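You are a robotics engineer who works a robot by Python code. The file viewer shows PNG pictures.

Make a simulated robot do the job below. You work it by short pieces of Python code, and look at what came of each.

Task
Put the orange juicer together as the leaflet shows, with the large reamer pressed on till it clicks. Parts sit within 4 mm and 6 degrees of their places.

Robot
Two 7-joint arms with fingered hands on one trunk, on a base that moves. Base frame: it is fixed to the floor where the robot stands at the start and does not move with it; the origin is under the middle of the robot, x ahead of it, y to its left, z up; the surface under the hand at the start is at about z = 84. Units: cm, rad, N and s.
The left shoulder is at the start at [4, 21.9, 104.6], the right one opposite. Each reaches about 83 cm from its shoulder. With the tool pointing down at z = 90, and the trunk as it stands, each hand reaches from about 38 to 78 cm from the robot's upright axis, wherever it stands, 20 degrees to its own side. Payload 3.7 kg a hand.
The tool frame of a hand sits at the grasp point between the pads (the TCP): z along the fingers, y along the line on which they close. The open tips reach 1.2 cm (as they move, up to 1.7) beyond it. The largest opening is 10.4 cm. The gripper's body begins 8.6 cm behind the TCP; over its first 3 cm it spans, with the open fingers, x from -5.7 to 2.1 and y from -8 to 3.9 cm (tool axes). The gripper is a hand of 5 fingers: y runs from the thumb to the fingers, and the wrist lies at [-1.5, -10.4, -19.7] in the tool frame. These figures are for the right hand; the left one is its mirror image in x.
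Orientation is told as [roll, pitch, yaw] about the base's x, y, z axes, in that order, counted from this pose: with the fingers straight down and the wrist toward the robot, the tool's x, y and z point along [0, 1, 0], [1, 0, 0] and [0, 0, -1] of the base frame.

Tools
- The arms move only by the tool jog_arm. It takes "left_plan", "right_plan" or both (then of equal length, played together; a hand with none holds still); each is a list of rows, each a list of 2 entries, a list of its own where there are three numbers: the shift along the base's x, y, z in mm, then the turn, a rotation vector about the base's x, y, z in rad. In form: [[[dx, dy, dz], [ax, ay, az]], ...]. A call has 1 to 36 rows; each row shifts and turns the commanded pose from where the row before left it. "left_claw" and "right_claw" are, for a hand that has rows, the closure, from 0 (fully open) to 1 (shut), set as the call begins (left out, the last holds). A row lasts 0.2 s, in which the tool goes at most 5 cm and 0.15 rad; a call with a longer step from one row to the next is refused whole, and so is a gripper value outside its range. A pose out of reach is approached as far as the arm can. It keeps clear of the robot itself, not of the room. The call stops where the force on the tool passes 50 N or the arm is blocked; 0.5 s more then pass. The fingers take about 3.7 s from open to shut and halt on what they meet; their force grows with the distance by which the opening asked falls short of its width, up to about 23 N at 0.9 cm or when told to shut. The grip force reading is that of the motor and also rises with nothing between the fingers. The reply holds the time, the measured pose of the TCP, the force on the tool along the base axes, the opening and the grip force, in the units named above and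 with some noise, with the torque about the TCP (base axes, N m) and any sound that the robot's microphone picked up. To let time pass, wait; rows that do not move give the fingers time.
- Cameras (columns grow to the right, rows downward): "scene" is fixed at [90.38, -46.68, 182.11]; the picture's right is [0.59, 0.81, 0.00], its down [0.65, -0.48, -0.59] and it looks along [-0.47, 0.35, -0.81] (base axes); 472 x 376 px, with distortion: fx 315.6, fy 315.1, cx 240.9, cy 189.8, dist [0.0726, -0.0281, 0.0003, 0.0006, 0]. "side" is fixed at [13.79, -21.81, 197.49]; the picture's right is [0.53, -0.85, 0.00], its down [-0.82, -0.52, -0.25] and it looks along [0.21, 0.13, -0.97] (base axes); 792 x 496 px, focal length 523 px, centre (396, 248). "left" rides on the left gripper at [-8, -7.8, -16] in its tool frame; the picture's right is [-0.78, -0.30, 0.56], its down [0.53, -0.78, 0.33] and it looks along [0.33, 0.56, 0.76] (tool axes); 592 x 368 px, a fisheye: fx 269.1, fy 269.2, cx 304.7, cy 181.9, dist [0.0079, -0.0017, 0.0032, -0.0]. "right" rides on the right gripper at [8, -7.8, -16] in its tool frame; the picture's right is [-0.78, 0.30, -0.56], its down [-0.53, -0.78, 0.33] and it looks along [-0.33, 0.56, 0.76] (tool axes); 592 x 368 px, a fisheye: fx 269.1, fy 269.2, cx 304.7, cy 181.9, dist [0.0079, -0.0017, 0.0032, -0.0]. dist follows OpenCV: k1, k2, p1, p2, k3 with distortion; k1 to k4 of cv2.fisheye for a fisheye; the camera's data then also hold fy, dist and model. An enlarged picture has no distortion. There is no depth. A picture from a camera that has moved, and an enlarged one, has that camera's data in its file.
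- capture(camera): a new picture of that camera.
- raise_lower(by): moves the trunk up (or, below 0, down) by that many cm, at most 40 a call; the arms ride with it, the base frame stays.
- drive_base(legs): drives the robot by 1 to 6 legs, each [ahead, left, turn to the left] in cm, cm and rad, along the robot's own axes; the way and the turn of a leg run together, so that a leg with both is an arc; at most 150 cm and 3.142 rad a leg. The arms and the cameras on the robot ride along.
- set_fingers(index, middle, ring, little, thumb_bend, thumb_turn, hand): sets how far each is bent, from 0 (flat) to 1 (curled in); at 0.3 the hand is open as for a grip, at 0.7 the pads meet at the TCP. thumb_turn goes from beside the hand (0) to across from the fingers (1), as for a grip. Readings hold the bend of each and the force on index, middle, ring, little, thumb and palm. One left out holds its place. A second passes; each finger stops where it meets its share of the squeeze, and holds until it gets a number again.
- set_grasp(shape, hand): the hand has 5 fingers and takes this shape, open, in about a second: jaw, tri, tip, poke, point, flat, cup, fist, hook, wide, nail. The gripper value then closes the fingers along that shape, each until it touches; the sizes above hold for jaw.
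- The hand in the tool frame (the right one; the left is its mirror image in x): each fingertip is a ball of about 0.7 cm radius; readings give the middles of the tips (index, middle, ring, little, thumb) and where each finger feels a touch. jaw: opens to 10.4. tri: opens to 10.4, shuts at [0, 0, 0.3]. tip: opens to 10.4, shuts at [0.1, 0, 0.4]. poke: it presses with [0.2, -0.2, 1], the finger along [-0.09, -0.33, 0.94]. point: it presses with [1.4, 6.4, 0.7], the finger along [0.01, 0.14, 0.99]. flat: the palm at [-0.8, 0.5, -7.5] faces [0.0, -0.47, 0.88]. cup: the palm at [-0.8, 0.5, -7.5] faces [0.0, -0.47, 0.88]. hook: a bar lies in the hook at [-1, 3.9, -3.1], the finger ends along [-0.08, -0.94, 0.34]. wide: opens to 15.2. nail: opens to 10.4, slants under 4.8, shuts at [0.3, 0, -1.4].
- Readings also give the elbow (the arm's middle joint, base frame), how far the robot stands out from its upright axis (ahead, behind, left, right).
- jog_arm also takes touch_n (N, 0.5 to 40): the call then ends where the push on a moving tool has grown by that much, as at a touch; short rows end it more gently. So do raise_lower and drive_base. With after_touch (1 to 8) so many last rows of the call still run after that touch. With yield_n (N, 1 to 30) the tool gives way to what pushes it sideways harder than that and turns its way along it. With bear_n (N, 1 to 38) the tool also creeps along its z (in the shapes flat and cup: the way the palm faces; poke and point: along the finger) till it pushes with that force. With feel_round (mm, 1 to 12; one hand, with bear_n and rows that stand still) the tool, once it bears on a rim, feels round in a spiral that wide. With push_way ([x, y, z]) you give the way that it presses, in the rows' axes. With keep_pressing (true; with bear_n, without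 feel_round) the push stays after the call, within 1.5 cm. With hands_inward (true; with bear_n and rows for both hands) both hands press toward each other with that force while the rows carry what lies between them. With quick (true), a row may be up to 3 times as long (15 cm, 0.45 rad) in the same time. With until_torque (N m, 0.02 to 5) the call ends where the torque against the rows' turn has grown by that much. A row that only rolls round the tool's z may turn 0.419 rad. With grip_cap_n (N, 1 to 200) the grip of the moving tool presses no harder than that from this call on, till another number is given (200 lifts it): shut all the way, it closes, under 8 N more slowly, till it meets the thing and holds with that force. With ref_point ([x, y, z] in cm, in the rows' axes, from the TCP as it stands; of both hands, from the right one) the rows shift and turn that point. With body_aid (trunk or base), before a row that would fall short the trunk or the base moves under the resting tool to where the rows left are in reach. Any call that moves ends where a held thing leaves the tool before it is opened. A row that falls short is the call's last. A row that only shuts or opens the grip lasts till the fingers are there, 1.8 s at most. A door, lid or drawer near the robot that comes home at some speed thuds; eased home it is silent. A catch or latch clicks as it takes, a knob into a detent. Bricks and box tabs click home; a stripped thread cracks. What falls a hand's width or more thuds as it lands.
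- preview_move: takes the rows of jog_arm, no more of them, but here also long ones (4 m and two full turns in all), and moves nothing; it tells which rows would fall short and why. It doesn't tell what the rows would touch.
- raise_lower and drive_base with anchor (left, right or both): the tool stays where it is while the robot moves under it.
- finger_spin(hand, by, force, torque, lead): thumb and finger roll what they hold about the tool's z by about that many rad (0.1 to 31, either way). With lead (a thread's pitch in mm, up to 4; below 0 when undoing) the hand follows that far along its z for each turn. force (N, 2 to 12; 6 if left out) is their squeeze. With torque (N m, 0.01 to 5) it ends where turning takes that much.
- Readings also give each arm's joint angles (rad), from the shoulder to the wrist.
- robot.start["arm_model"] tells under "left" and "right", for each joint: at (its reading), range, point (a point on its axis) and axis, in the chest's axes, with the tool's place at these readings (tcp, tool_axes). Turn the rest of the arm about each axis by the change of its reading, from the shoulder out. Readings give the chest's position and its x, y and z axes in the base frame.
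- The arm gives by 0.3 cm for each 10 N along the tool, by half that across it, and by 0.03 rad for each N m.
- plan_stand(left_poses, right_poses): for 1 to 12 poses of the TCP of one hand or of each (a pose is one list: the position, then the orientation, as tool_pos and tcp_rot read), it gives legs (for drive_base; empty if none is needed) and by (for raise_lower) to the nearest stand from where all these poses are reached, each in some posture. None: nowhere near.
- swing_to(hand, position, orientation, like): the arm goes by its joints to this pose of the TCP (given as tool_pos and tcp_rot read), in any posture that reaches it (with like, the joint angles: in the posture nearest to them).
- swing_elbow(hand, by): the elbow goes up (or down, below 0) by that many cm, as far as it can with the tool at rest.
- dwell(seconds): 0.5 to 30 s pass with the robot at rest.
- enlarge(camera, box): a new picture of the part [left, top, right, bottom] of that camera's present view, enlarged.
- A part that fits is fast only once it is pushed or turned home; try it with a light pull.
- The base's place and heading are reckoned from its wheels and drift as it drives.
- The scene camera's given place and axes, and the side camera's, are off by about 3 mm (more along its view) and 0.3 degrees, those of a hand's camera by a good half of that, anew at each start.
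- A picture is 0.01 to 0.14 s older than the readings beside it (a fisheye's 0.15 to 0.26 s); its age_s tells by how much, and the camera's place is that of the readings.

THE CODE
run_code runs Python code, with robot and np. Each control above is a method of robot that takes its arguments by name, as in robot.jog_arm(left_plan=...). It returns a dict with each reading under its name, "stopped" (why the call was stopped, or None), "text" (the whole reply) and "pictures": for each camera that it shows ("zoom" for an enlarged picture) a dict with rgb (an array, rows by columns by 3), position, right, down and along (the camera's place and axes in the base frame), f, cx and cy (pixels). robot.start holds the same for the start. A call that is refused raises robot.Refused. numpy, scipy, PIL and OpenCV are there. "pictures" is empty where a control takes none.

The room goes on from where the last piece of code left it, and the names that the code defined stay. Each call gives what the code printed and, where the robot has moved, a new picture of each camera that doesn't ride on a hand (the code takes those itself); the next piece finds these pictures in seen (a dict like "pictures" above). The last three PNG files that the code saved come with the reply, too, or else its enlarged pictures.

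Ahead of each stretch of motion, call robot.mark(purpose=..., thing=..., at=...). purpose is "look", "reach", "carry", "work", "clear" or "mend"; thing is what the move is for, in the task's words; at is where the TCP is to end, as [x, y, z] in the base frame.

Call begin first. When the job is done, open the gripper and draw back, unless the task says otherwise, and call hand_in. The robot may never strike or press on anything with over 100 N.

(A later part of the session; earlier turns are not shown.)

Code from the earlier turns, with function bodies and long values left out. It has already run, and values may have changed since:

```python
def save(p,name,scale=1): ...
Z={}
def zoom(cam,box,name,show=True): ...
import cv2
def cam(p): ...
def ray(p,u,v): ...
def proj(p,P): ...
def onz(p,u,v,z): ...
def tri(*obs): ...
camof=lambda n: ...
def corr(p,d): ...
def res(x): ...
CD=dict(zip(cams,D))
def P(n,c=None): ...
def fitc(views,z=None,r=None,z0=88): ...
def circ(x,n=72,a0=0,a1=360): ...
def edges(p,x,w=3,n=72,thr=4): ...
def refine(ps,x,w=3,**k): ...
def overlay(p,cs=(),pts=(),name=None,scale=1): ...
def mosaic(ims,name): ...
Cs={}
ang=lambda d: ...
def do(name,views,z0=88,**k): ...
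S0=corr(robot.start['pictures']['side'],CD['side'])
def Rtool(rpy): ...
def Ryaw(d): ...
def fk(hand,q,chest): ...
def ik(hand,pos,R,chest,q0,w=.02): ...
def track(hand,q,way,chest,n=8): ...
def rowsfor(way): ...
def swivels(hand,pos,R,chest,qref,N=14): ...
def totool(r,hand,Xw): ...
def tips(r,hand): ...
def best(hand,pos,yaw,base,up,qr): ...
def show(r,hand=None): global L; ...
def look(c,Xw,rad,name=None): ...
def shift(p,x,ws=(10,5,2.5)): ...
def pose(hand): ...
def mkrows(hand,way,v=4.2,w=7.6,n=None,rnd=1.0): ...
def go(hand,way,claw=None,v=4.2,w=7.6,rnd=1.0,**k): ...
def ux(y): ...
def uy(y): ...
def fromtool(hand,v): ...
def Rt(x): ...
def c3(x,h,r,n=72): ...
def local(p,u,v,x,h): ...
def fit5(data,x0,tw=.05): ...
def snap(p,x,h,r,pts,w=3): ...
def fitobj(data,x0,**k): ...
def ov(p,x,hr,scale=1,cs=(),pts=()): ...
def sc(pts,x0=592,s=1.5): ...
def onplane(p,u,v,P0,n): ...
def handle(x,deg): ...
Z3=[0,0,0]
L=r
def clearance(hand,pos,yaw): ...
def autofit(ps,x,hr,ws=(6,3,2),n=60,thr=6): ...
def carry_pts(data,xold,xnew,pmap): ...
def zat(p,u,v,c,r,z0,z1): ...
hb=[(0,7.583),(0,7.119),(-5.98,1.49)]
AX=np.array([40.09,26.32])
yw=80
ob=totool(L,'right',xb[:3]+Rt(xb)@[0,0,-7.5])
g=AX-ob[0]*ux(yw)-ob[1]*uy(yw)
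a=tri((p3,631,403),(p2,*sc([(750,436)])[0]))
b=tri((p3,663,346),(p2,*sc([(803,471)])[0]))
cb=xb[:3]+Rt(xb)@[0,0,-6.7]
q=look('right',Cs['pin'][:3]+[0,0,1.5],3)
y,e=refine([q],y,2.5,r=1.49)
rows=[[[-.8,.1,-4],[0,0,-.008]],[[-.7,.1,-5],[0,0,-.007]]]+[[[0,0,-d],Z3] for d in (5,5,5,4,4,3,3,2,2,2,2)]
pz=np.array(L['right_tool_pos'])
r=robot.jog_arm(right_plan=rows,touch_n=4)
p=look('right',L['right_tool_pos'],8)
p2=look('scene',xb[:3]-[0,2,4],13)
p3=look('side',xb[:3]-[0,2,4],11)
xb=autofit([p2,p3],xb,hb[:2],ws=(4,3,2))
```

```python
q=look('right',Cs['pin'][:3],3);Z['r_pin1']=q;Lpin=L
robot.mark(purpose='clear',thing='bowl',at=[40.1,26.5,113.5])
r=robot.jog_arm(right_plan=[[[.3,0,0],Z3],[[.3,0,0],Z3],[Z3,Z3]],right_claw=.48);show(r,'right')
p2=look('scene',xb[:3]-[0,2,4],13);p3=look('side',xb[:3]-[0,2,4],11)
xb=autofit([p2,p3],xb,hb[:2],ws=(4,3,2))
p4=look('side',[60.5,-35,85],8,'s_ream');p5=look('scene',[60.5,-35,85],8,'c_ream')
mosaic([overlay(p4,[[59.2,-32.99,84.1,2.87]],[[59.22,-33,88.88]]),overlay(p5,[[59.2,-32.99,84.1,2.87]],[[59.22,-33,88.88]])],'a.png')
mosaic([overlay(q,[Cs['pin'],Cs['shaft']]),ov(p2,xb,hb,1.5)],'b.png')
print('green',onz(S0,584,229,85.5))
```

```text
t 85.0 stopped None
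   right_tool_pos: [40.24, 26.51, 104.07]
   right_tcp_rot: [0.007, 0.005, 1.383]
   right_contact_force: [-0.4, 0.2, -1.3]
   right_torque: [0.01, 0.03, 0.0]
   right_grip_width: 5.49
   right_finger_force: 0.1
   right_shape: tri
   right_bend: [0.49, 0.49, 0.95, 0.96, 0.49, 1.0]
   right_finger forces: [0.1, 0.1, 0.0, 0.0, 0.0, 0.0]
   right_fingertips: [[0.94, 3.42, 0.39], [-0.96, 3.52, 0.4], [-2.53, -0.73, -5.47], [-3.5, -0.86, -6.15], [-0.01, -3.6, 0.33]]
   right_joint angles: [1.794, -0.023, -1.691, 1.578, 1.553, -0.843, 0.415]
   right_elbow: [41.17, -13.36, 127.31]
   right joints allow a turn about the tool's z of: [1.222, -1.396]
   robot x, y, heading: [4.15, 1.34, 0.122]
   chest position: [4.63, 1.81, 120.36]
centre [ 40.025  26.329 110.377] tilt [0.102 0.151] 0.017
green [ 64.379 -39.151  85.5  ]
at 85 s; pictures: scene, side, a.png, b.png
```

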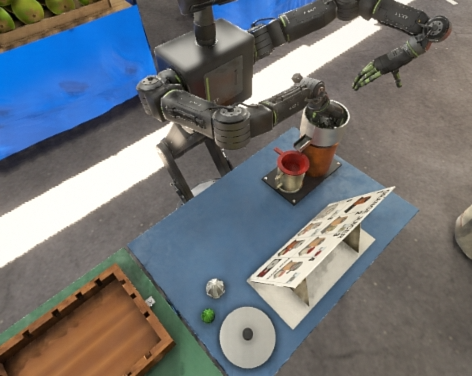

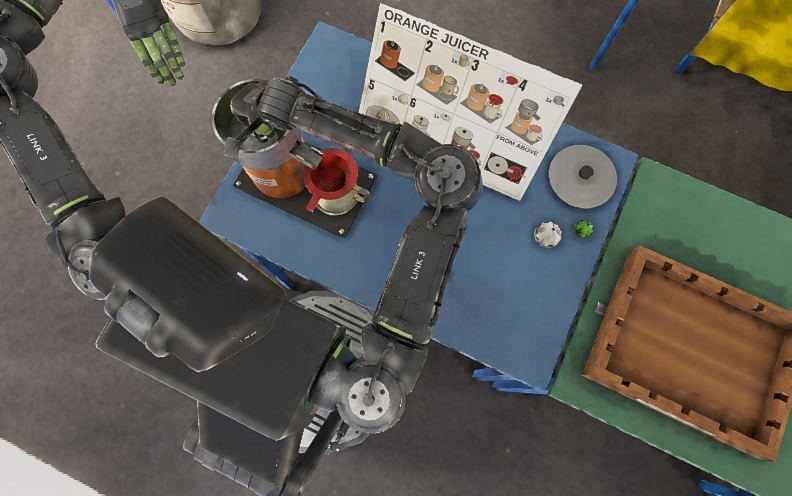

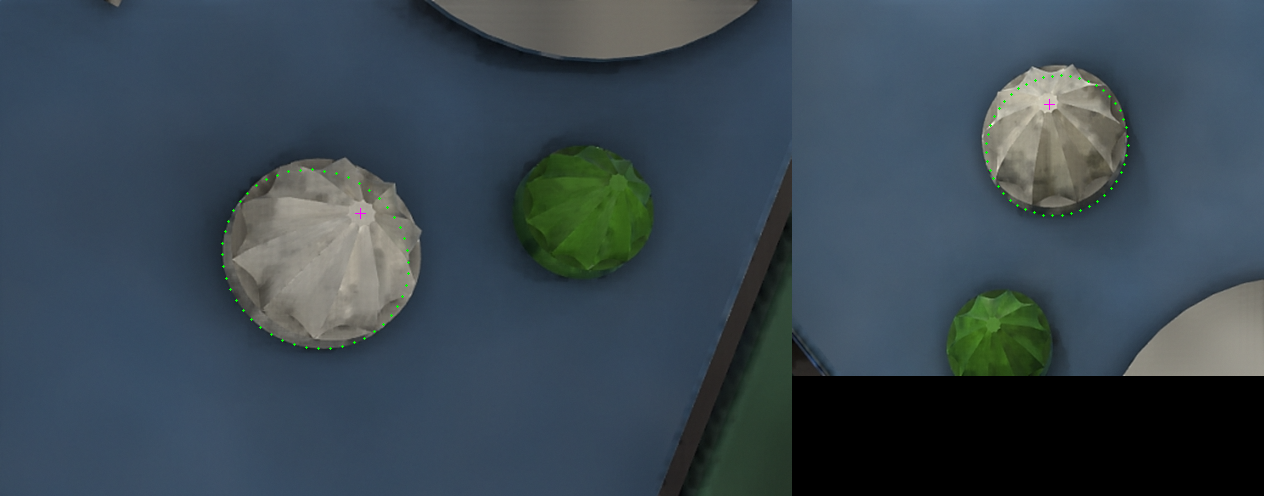

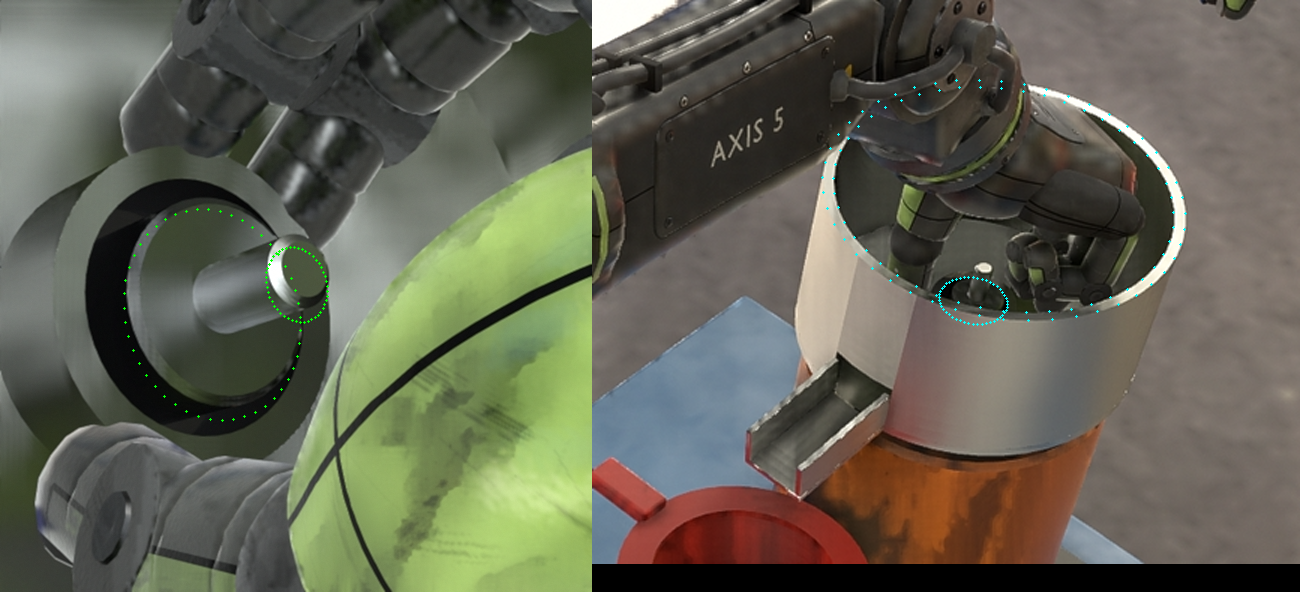

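```python
RE=np.array([59.22,-33.0]);yr=45
robot.mark(purpose='reach',thing='large reamer',at=[*RE,85.25])
p0=pose('right')
go('right',[[p0[0]-.1,p0[1],114.5,p0[3]],[44,12,114.5,72],[57,-30,99,yr+2],[*RE,94,yr],[*RE,88,yr]],claw=.25)
p=look('right',[*RE,86],6);p2=look('scene',[*RE,88],10)
cr=[*RE,84.1,2.87]
mosaic([overlay(p,[cr],[[*RE,88.88]]),overlay(p2,[cr],[[*RE,88.88]],scale=1.5)],'a.png')
p2b=look('scene',xb[:3]-[0,3,5],14);p3b=look('side',xb[:3]-[0,3,5],12)
xb=autofit([p2b,p3b],xb,hb[:2],ws=(4,3,2))
mosaic([ov(p3b,xb,hb[:2]),ov(p2b,xb,hb[:2],1.3)],'b.png')
```

```text
t 90.7 stopped None
   right_tool_pos: [59.21, -33.0, 87.95]
   right_tcp_rot: [0.004, 0.003, 0.787]
   right_contact_force: [-0.2, 1.0, -0.1]
   right_torque: [0.02, -0.02, 0.02]
   right_grip_width: 7.76
   right_finger_force: 0.0
   right_shape: tri
   right_bend: [0.4, 0.4, 0.95, 0.96, 0.4, 0.99]
   right_finger forces: [0.1, 0.0, 0.0, 0.1, 0.0, 0.0]
   right_fingertips: [[0.94, 4.63, 0.34], [-0.87, 4.59, 0.4], [-2.53, -0.73, -5.47], [-3.5, -0.86, -6.15], [0.0, -4.68, 0.26]]
   right_joint angles: [1.363, 1.255, -1.712, 1.429, 2.009, -0.691, -0.757]
   right_elbow: [25.73, -47.96, 117.74]
   right joints allow a turn about the tool's z of: [0.175, -1.396]
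   robot x, y, heading: [4.15, 1.34, 0.122]
   chest position: [4.44, 1.31, 120.28]
centre [ 40.016  26.334 110.375] tilt [0.069 0.159] 0.014
at 91 s; pictures: scene, side, a.png, b.png
```

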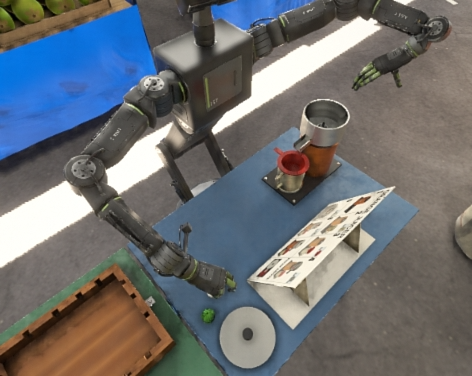

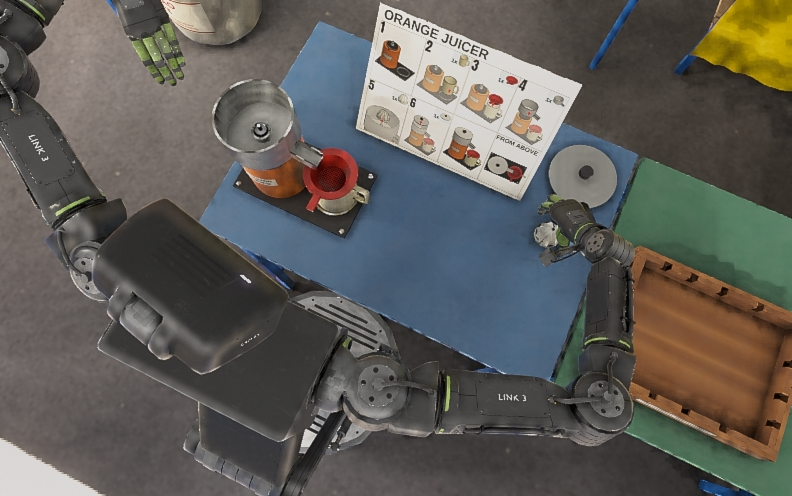

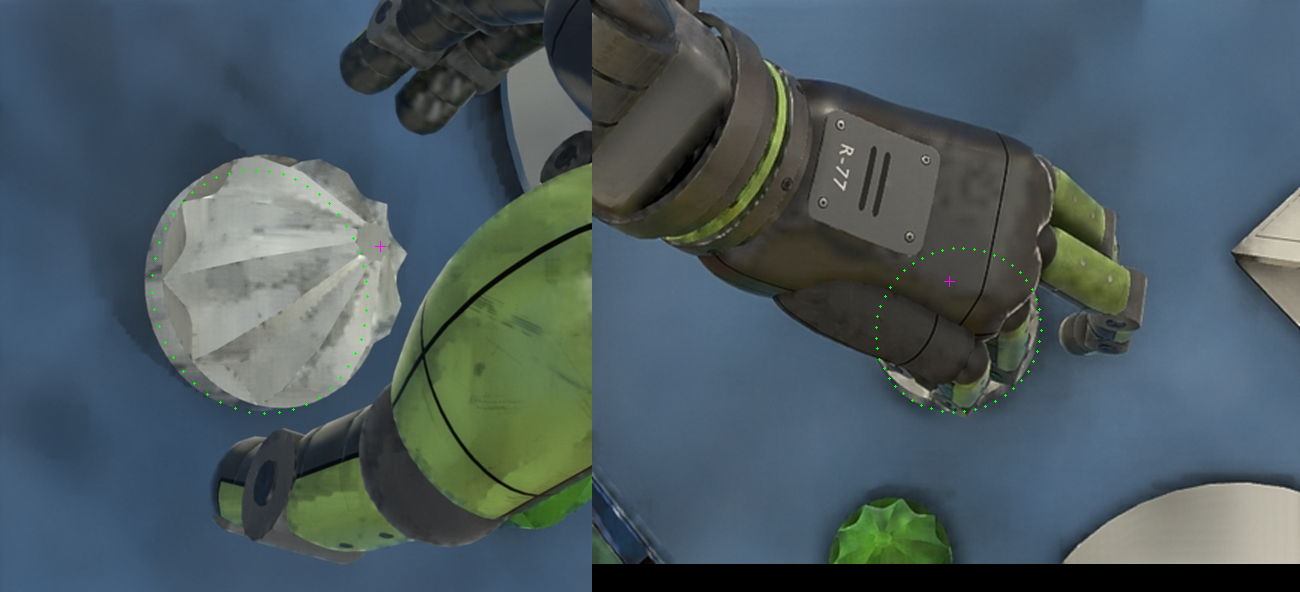

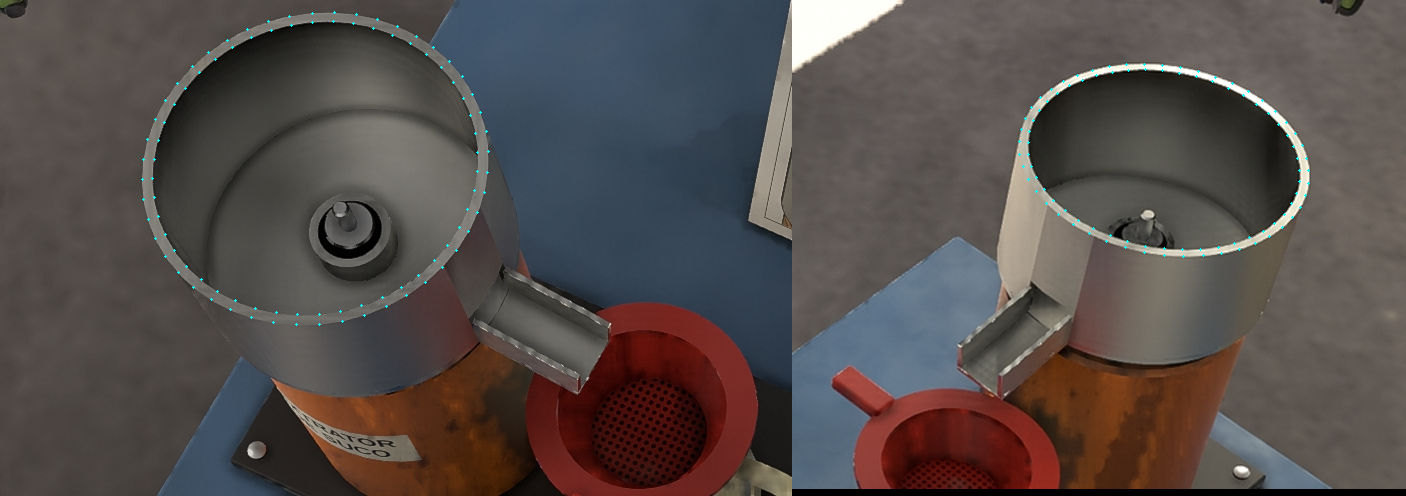

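```python
tp=onz(p,371,241,88.88);d=(tp[:2]-np.array(L['right_tool_pos'][:2]))*10*.7;print(tp,d)
rows=[[[d[0]/2,d[1]/2,-5],Z3]]*2+[[[0,0,-k],Z3] for k in (5,5,4,2.5,1.5)]
r=robot.jog_arm(right_plan=rows,touch_n=2.5);show(r,'right')
if L['right_tool_pos'][2]<85.45:
    r=robot.jog_arm(right_plan=[[Z3,Z3]]*4,right_claw=.6,grip_cap_n=14);show(r,'right')
p=look('right',[*RE,86],6);p3=look('side',[*RE,88],8)
mosaic([overlay(p,[cr],tips(L,'right')),overlay(p3,[cr],[[*RE,88.88]])],'a.png')
```

```text
[ 59.054 -32.85   88.88 ] [-1.094  1.048]
t 92.4 stopped None
   right_tool_pos: [59.06, -32.92, 85.17]
   right_tcp_rot: [0.003, 0.003, 0.787]
   right_contact_force: [-0.3, -0.2, 1.7]
   right_torque: [-0.01, 0.02, 0.01]
   right_grip_width: 7.73
   right_finger_force: 0.0
   right_shape: tri
   right_bend: [0.4, 0.4, 0.95, 0.96, 0.4, 0.99]
   right_finger forces: [0.1, 0.8, 0.1, 0.1, 0.1, 0.0]
   right_fingertips: [[0.94, 4.63, 0.34], [-0.87, 4.59, 0.4], [-2.53, -0.73, -5.47], [-3.5, -0.86, -6.15], [0.0, -4.68, 0.26]]
   right_touch: [-, [-1.35, 4.61, 1.2], -, -, -]
   right_joint angles: [1.292, 1.227, -1.703, 1.393, 2.042, -0.637, -0.81]
   right_elbow: [26.41, -47.26, 116.88]
   right joints allow a turn about the tool's z of: [0.175, -1.396]
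   robot x, y, heading: [4.15, 1.34, 0.122]
   chest position: [4.43, 1.32, 120.28]
t 94.1 stopped None
   right_tool_pos: [59.06, -32.9, 85.17]
   right_tcp_rot: [0.003, 0.001, 0.787]
   right_contact_force: [1.0, -0.6, 0.9]
   right_mean force: [0.19, 0.21, 1.35]
   right_torque: [-0.04, -0.09, -0.02]
   right_grip_width: 4.82
   right_finger_force: 13.7
   right_shape: tri
   right_bend: [0.52, 0.51, 1.0, 1.0, 0.51, 1.0]
   right_finger forces: [6.4, 8.3, 0.0, 0.0, 13.8, 0.0]
   right_fingertips: [[0.95, 3.01, 0.39], [-0.86, 3.15, 0.43], [-2.52, -0.67, -6.34], [-3.65, -0.83, -6.78], [-0.01, -3.38, 0.23]]
   right_touch: [[0.61, 2.65, 0.34], [-0.91, 2.81, 0.57], -, -, [0.15, -2.84, 0.33]]
   right_joint angles: [1.292, 1.229, -1.703, 1.395, 2.042, -0.637, -0.812]
   right_elbow: [26.41, -47.26, 116.88]
   right joints allow a turn about the tool's z of: [0.175, -1.396]
   robot x, y, heading: [4.15, 1.34, 0.122]
   chest position: [4.44, 1.33, 120.28]
at 94 s; pictures: scene, side, a.png
```

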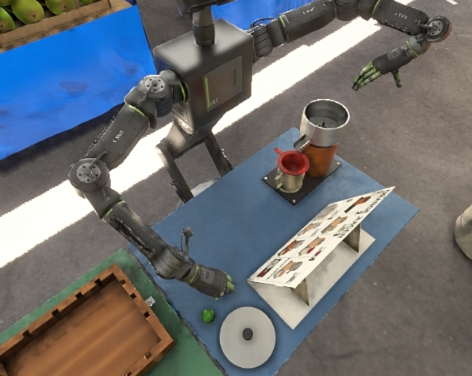

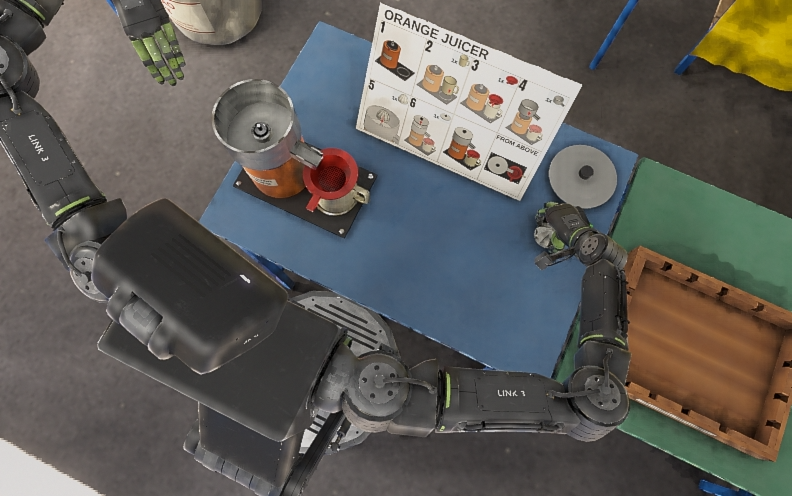

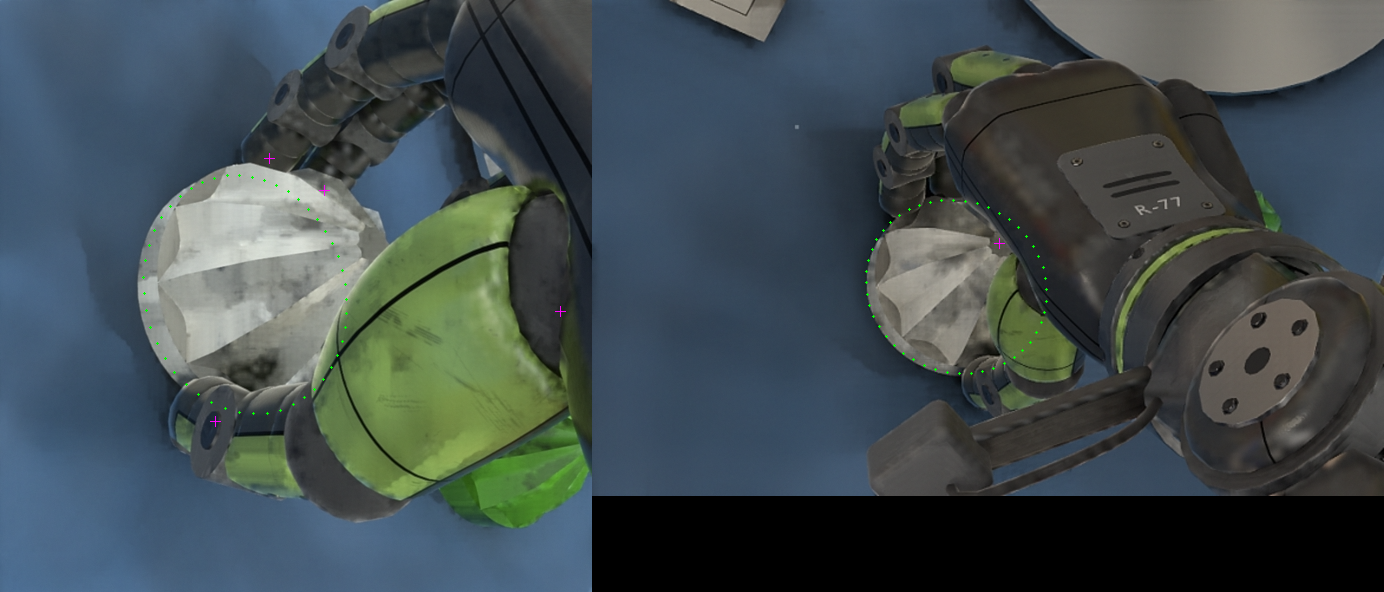

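```python
BOX=[200,140,370,310]
u=proj(corr(robot.capture(camera='right')['pictures']['right'],CD['right']),fromtool('right',[0,0,0.5]))[0];BOX=[int(u[0]-65),int(u[1]-65),int(u[0]+65),int(u[1]+65)];print(BOX)
def hz(): return corr(robot.enlarge(camera='right',box=BOX)['pictures']['zoom'],CD['right'])
ref=hz();Lref=L
r=robot.mark(purpose='carry',thing='large reamer',at=[40.1,26.5,105.8])
r=robot.jog_arm(right_plan=[[[0,0,d],Z3] for d in (2,4,6,7,6)]);show(r,'right')
q=hz()
mosaic([ref['rgb'],q['rgb']],'a.png')
```

```text
[230, 168, 360, 298]
t 95.4 stopped None
   right_tool_pos: [58.98, -32.84, 87.79]
   right_tcp_rot: [0.003, 0.003, 0.787]
   right_contact_force: [0.6, -0.1, -0.5]
   right_torque: [0.0, -0.05, -0.01]
   right_grip_width: 4.82
   right_finger_force: 13.9
   right_shape: tri
   right_bend: [0.52, 0.51, 1.0, 1.0, 0.51, 1.0]
   right_finger forces: [6.4, 7.0, 0.0, 0.1, 13.9, 0.0]
   right_fingertips: [[0.95, 3.01, 0.39], [-0.86, 3.15, 0.43], [-2.47, -0.53, -6.66], [-3.69, -0.6, -6.99], [-0.01, -3.38, 0.23]]
   right_touch: [[0.63, 2.56, 0.37], [-0.91, 2.69, 0.45], -, -, [0.14, -2.83, 0.3]]
   right_joint angles: [1.382, 1.257, -1.745, 1.438, 2.018, -0.675, -0.759]
   right_elbow: [25.81, -47.72, 117.83]
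   right joints allow a turn about the tool's z of: [0.175, -1.571]
   robot x, y, heading: [4.15, 1.34, 0.122]
   chest position: [4.43, 1.31, 120.28]
at 95 s; pictures: scene, side, a.png
```

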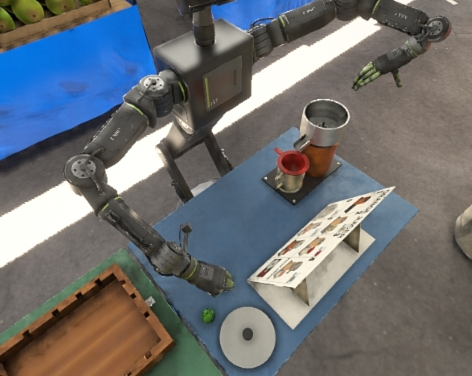

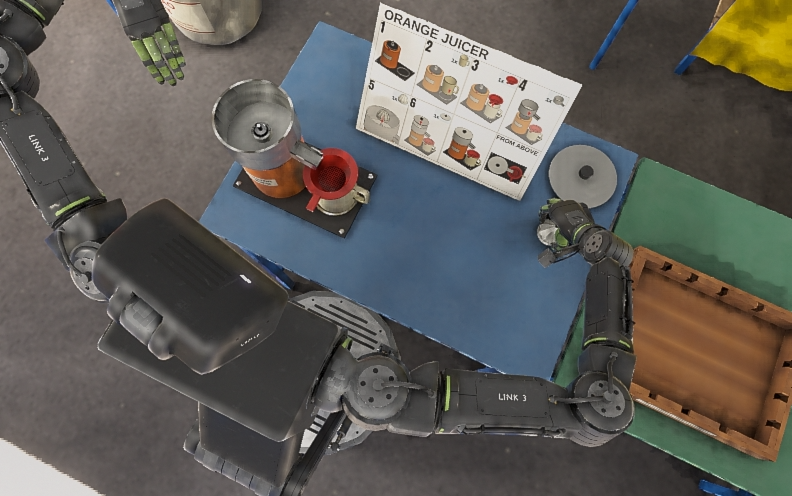

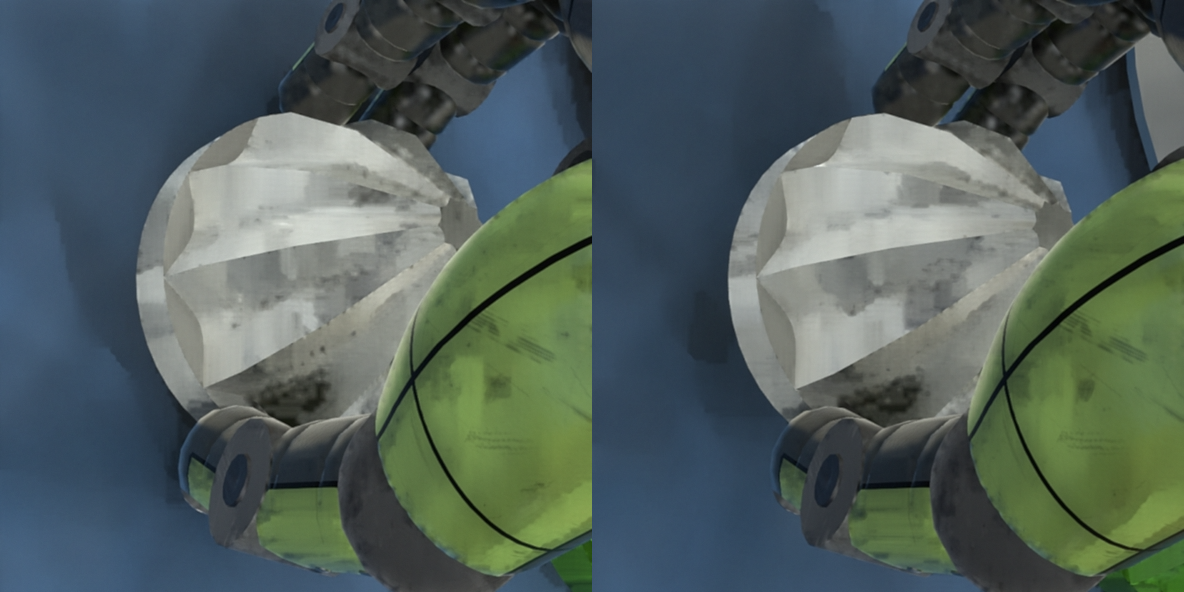

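```python
t1=totool(Lref,'right',onz(ref,459,222,88.83))
f,e=fitc([(ref,[(136,285),(143,338),(163,384),(190,416),(142,228),(160,188)])],z=84.05,r=2.87);t2=totool(Lref,'right',f[:3]);print(t1,t2,e)
yw=78;PIN=np.array([40.09,26.43])
g=PIN-0.02*ux(yw)+0.1*uy(yw)
p0=pose('right')
go('right',[[p0[0],p0[1],93,46],[56,-26,104,50],[43,10,114.5,72],[*g,114.5,yw],[*g,108.2,yw]],v=3.6,rnd=1.1)
q=hz();T=tips(L,'right')
c=fromtool('right',[0.02,-.1,1.1]);cr=[*c,2.87]
p2=look('scene',c,7);p3=look('side',c,7);p=look('right',c,10)
mosaic([overlay(q,[cr],[c+[0,0,4.78]]),overlay(p,[np.r_[xb[:3],7.119]])],'a.png')
mosaic([overlay(p3,[cr],[c+[0,0,4.78]]),overlay(p2,[cr],[c+[0,0,4.78]],scale=1.3)],'b.png');print(g,c)
```

```text
[-0.054  0.045 -3.66 ] [-0.074 -0.049  1.12 ] 0.013050793792673503
t 101.6 stopped None
   right_tool_pos: [40.26, 26.38, 108.06]
   right_tcp_rot: [0.005, 0.005, 1.361]
   right_contact_force: [0.5, -1.0, 0.0]
   right_torque: [0.01, -0.02, -0.02]
   right_grip_width: 4.82
   right_finger_force: 13.9
   right_shape: tri
   right_bend: [0.52, 0.51, 1.0, 1.0, 0.51, 1.0]
   right_finger forces: [6.4, 7.0, 0.1, 0.0, 13.8, 0.0]
   right_fingertips: [[0.95, 3.01, 0.39], [-0.86, 3.09, 0.29], [-2.47, -0.53, -6.66], [-3.69, -0.6, -6.99], [-0.01, -3.38, 0.23]]
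   right_touch: [[0.63, 2.6, 0.4], [-0.85, 2.67, 0.46], -, -, [0.15, -2.89, 0.38]]
   right_joint angles: [1.864, -0.017, -1.641, 1.567, 1.621, -0.894, 0.419]
   right_elbow: [40.7, -13.5, 129.58]
   right joints allow a turn about the tool's z of: [1.222, -1.396]
   robot x, y, heading: [4.15, 1.34, 0.122]
   chest position: [4.59, 1.86, 120.33]
[40.13  26.524] [ 40.213  26.282 106.961]
at 102 s; pictures: scene, side, a.png, b.png
```

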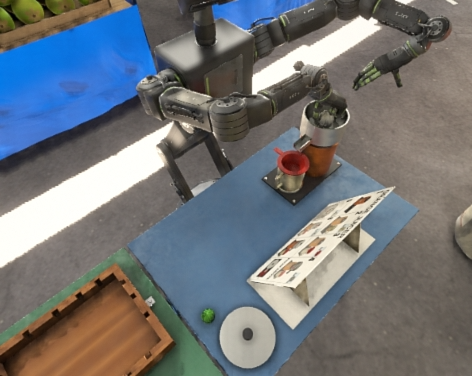

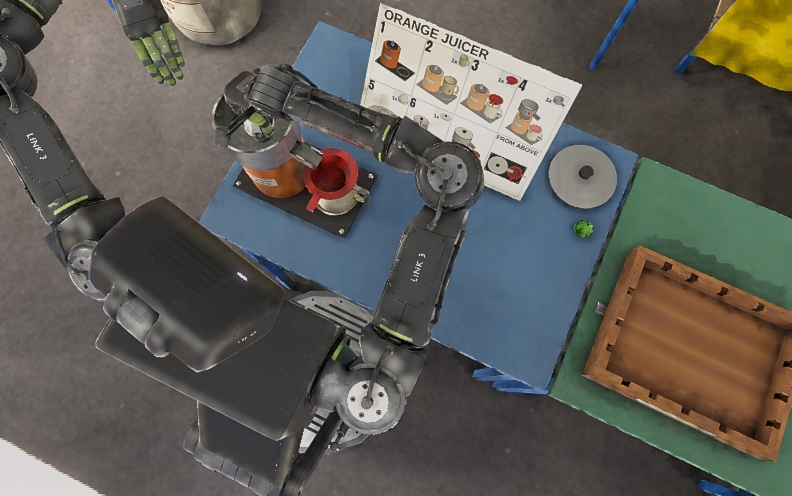

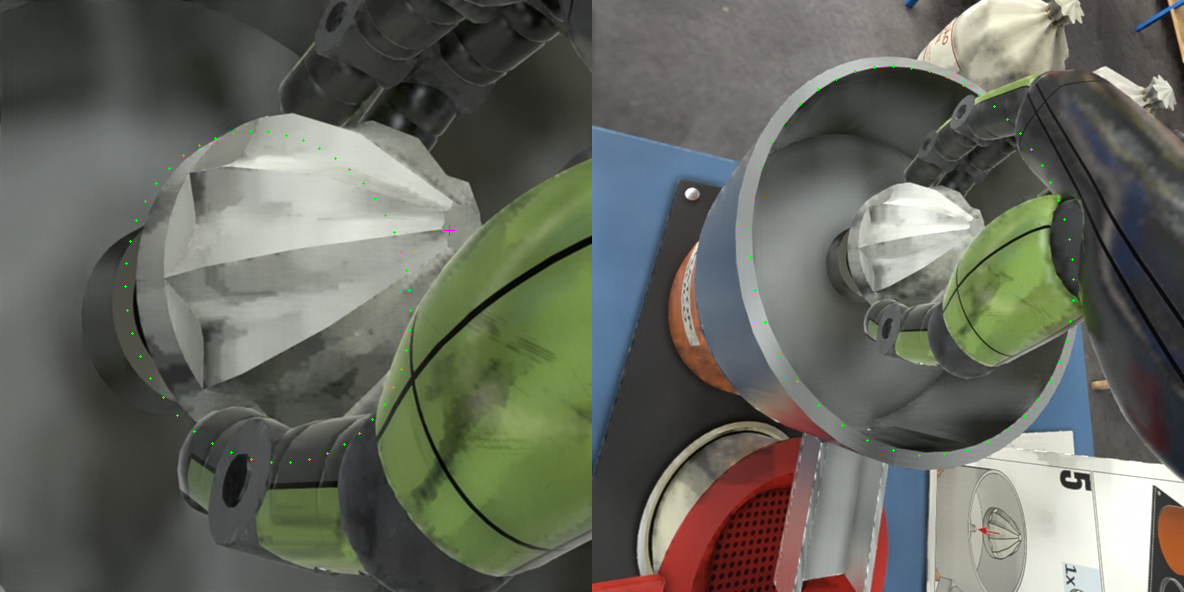

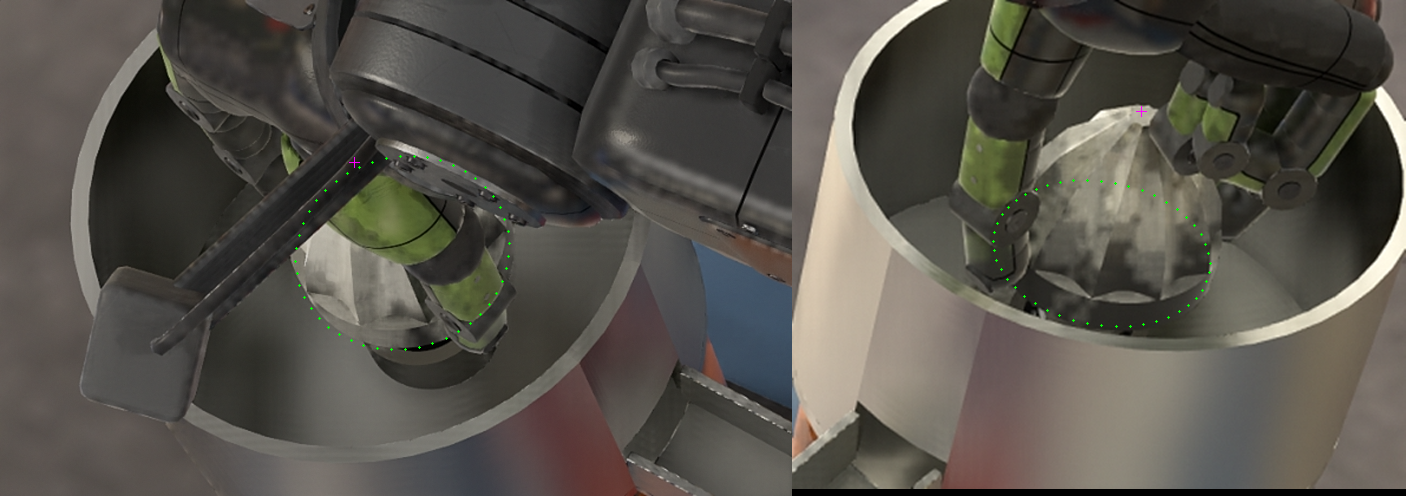

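```python
x0=np.r_[c,0,0]
p2=look('scene',c,4);p3=look('side',c,4)
def arc(p,x,r,a0,a1,n=9,w=8):
    a=np.radians(np.linspace(a0,a1,n));U=proj(p,x[:3]+np.stack([r*np.cos(a),r*np.sin(a),0*a],1));return snap(p,x,0,r,[tuple(u) for u in U],w)
A3=arc(p3,x0,2.87,150,232);A2=arc(p2,x0,2.87,-85,5)
f,e=fitc([(p3,A3),(p2,A2)],r=2.87,z0=107);print(f,e)
print('by hand cam',fromtool('right',t2),'pin by hand cam',onz(Z['r_pin1'],301,271,106.33))
def dots(im,pts,s=1):
    for u,v in pts: cv2.circle(im,(int(round(u*s)),int(round(v*s))),2,(255,0,0),-1)
    return im
mosaic([dots(overlay(p3,[np.r_[f[:3],2.87]]),A3),dots(overlay(p2,[np.r_[f[:3],2.87]],scale=1.3),A2,1.3)],'a.png')
```

```text
[ 40.318  26.3   106.889   2.87 ] 0.05718415983803659
by hand cam [ 40.316  26.312 106.94 ] pin by hand cam [ 40.091  26.456 106.33 ]
at 102 s; pictures: a.png
```

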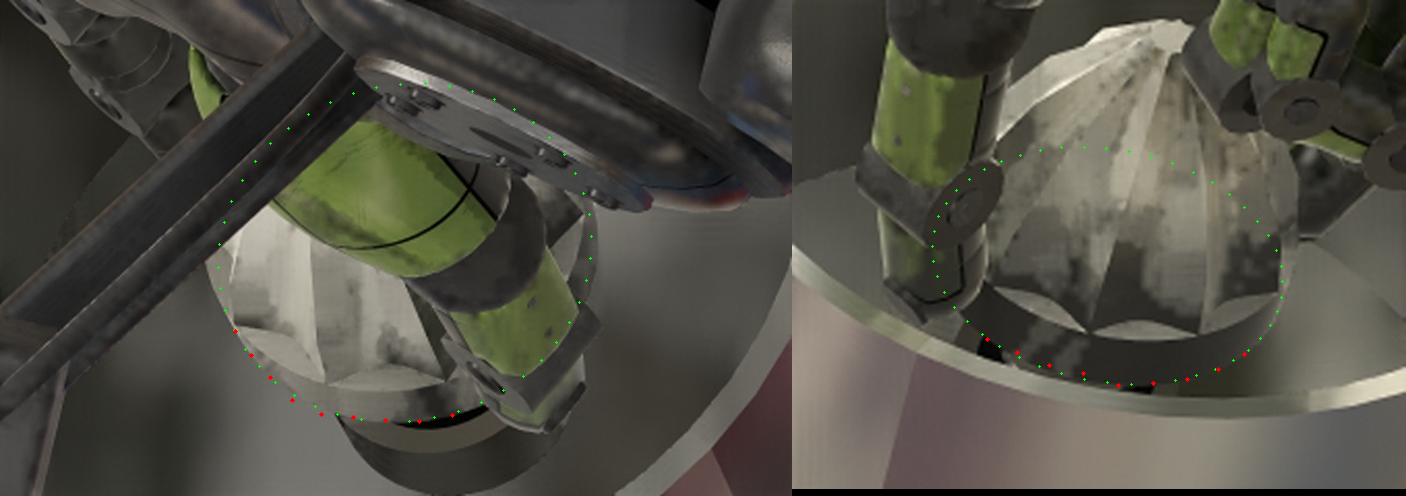

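```python
r=robot.jog_arm(right_plan=[[[-1.0,.3,-1],Z3],[[-.8,.3,-1.5],Z3]]);L=r
c=fromtool('right',t2);print(L['right_tool_pos'],c)
d=np.clip((np.array([40.09,26.40])-c[:2])*10,-1.5,1.5)*.8;print(d)
r=robot.jog_arm(right_plan=[[[d[0],d[1],-1],Z3]]+[[[0,0,-2],Z3]]*3+[[[0,0,-2.5],Z3]]*6,touch_n=4);show(r,'right')
q=hz();c=fromtool('right',t2);cr=[*c,2.87];print(c)
p2=look('scene',c+[0,0,2],6);p3=look('side',c,6)
mosaic([ref['rgb'],overlay(q,[cr])],'a.png')
mosaic([overlay(p3,[cr]),overlay(p2,[cr],[c+[0,0,4.78]],scale=1.3)],'b.png')
```

```text
[40.02, 26.69, 107.87] [ 40.076  26.622 106.75 ]
[ 0.116 -1.2  ]
t 104.0 stopped stopped in row 7 (right hand): the force on the tool changed by as much as was asked; the commanded pose now lies on the row's line, as far along as the tool got
   right_tool_pos: [40.04, 26.61, 107.04]
   right_tcp_rot: [0.005, 0.005, 1.361]
   right_contact_force: [0.0, 1.5, 0.2]
   right_torque: [0.03, -0.03, 0.05]
   right_grip_width: 4.82
   right_finger_force: 14.0
   right_shape: tri
   right_bend: [0.52, 0.51, 1.0, 1.0, 0.51, 1.0]
   right_finger forces: [6.5, 7.4, 0.1, 0.1, 12.8, 0.1]
   right_fingertips: [[0.95, 3.01, 0.39], [-0.76, 3.28, 0.4], [-2.47, -0.53, -6.66], [-3.69, -0.6, -6.99], [0.12, -3.41, 0.22]]
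   right_touch: [[0.64, 2.55, 0.34], [-0.83, 2.73, 0.43], -, -, [0.15, -2.87, 0.38]]
   right_joint angles: [1.85, -0.019, -1.653, 1.581, 1.595, -0.881, 0.438]
   right_elbow: [41.11, -13.49, 129.21]
   right joints allow a turn about the tool's z of: [1.222, -1.396]
   robot x, y, heading: [4.15, 1.34, 0.122]
   chest position: [4.6, 1.91, 120.32]
   stopped in row 7 (right hand): the force on the tool changed by as much as was asked; the commanded pose now lies on the row's line, as far along as the tool got
[ 40.096  26.542 105.92 ]
at 104 s; pictures: scene, side, a.png, b.png
```

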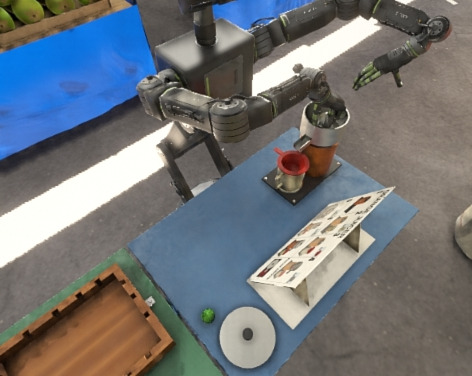

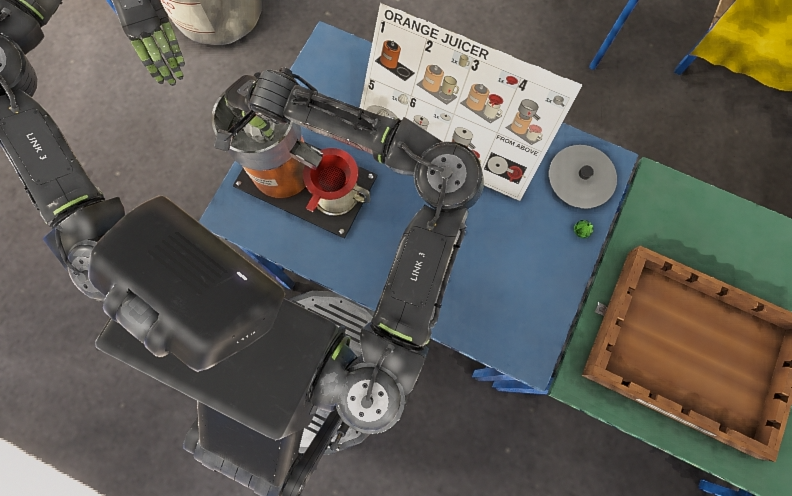

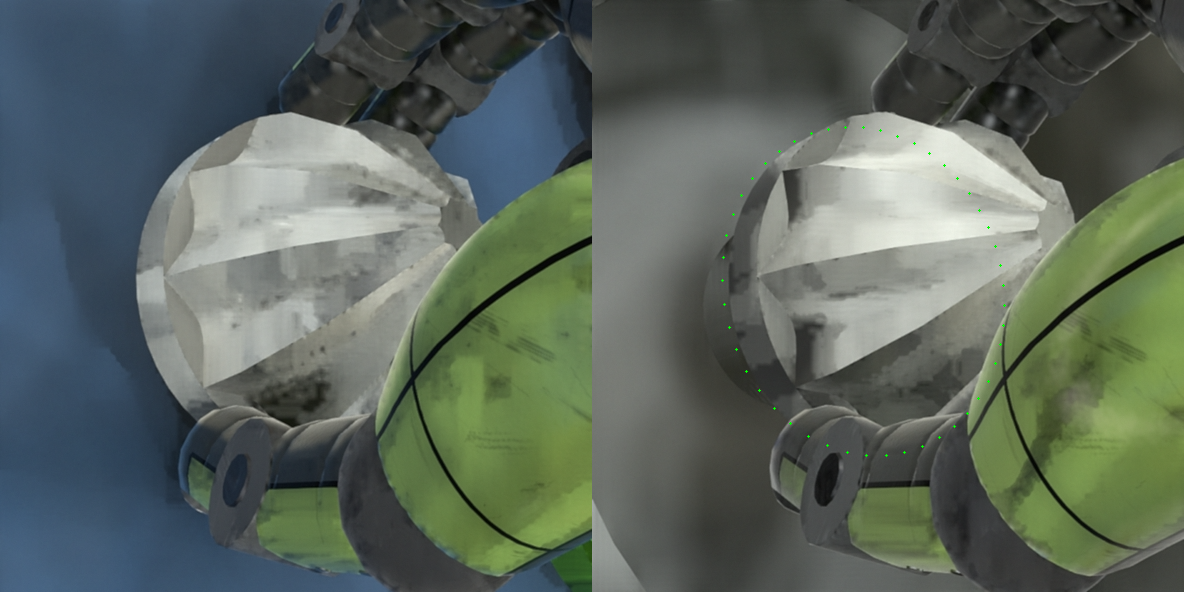

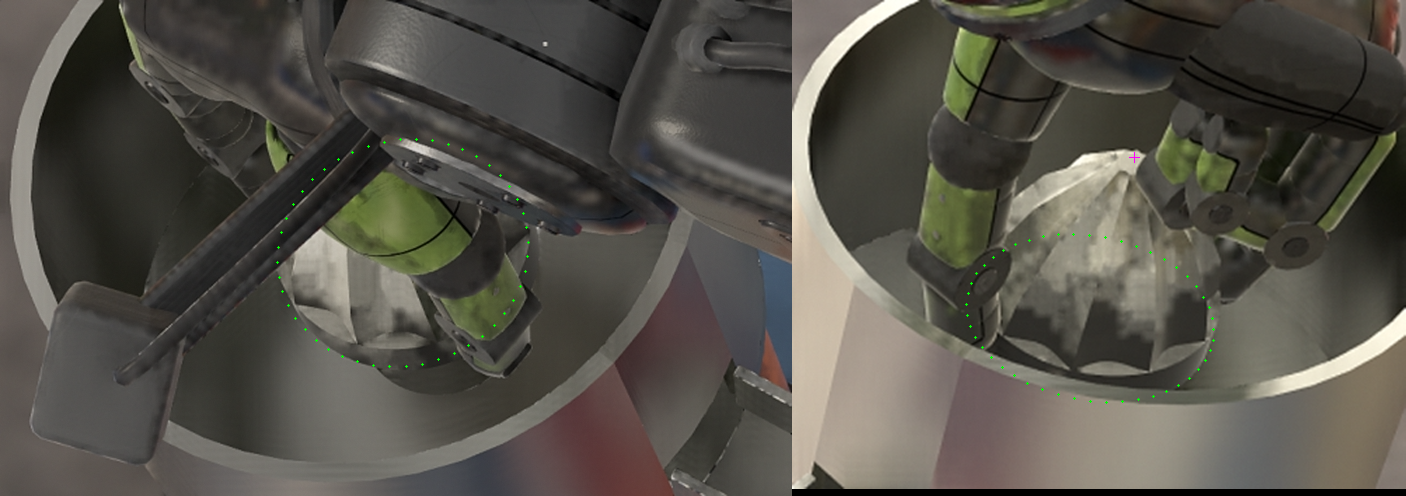

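```python
robot.mark(purpose='work',thing='large reamer',at=[40.05,26.55,105.8])
r=robot.jog_arm(right_plan=[[Z3,Z3]]*6,bear_n=16,feel_round=2,grip_cap_n=20);show(r,'right')
q=hz();c=fromtool('right',t2);cr=[*c,2.87];print(c)
p2=look('scene',c+[0,0,2],6);p3=look('side',c,6)
mosaic([ref['rgb'],overlay(q,[cr])],'a.png')
mosaic([overlay(p3,[cr]),overlay(p2,[cr],[c+[0,0,4.78]],scale=1.3)],'b.png')
```

```text
t 107.0 stopped stopped in row 6 (right hand): it sank and bears again, or is held from two sides; the commanded pose is now the measured one
   right_tool_pos: [40.02, 26.76, 105.77]
   right_tcp_rot: [0.0, 0.002, 1.363]
   right_contact_force: [-2.1, -1.0, 2.6]
   right_mean force: [-1.04, 1.57, 6.08]
   right_torque: [0.0, 0.0, 0.03]
   right_grip_width: 4.8
   right_finger_force: 18.1
   right_shape: tri
   right_bend: [0.53, 0.52, 1.0, 1.0, 0.54, 1.0]
   right_finger forces: [7.7, 8.7, 0.1, 0.0, 17.2, 0.0]
   right_fingertips: [[0.91, 2.93, 0.44], [-0.83, 3.12, 0.39], [-2.47, -0.53, -6.66], [-3.69, -0.6, -6.99], [-0.05, -3.51, 0.34]]
   right_touch: [[0.71, 2.46, 0.4], [-0.99, 2.71, 0.42], -, -, [0.0, -3.02, 0.27]]
   right_joint angles: [1.826, -0.026, -1.67, 1.585, 1.553, -0.864, 0.457]
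   right_elbow: [40.98, -13.38, 128.45]
   right joints allow a turn about the tool's z of: [1.222, -1.396]
   the right tool went since the first touch: [-0.04, 0.16, -0.13]
   robot x, y, heading: [4.15, 1.34, 0.122]
   chest position: [4.54, 1.82, 120.32]
   heard: snap
   stopped in row 6 (right hand): it sank and bears again, or is held from two sides; the commanded pose is now the measured one
[ 40.082  26.694 104.65 ]
at 107 s; pictures: scene, side, a.png, b.png
```

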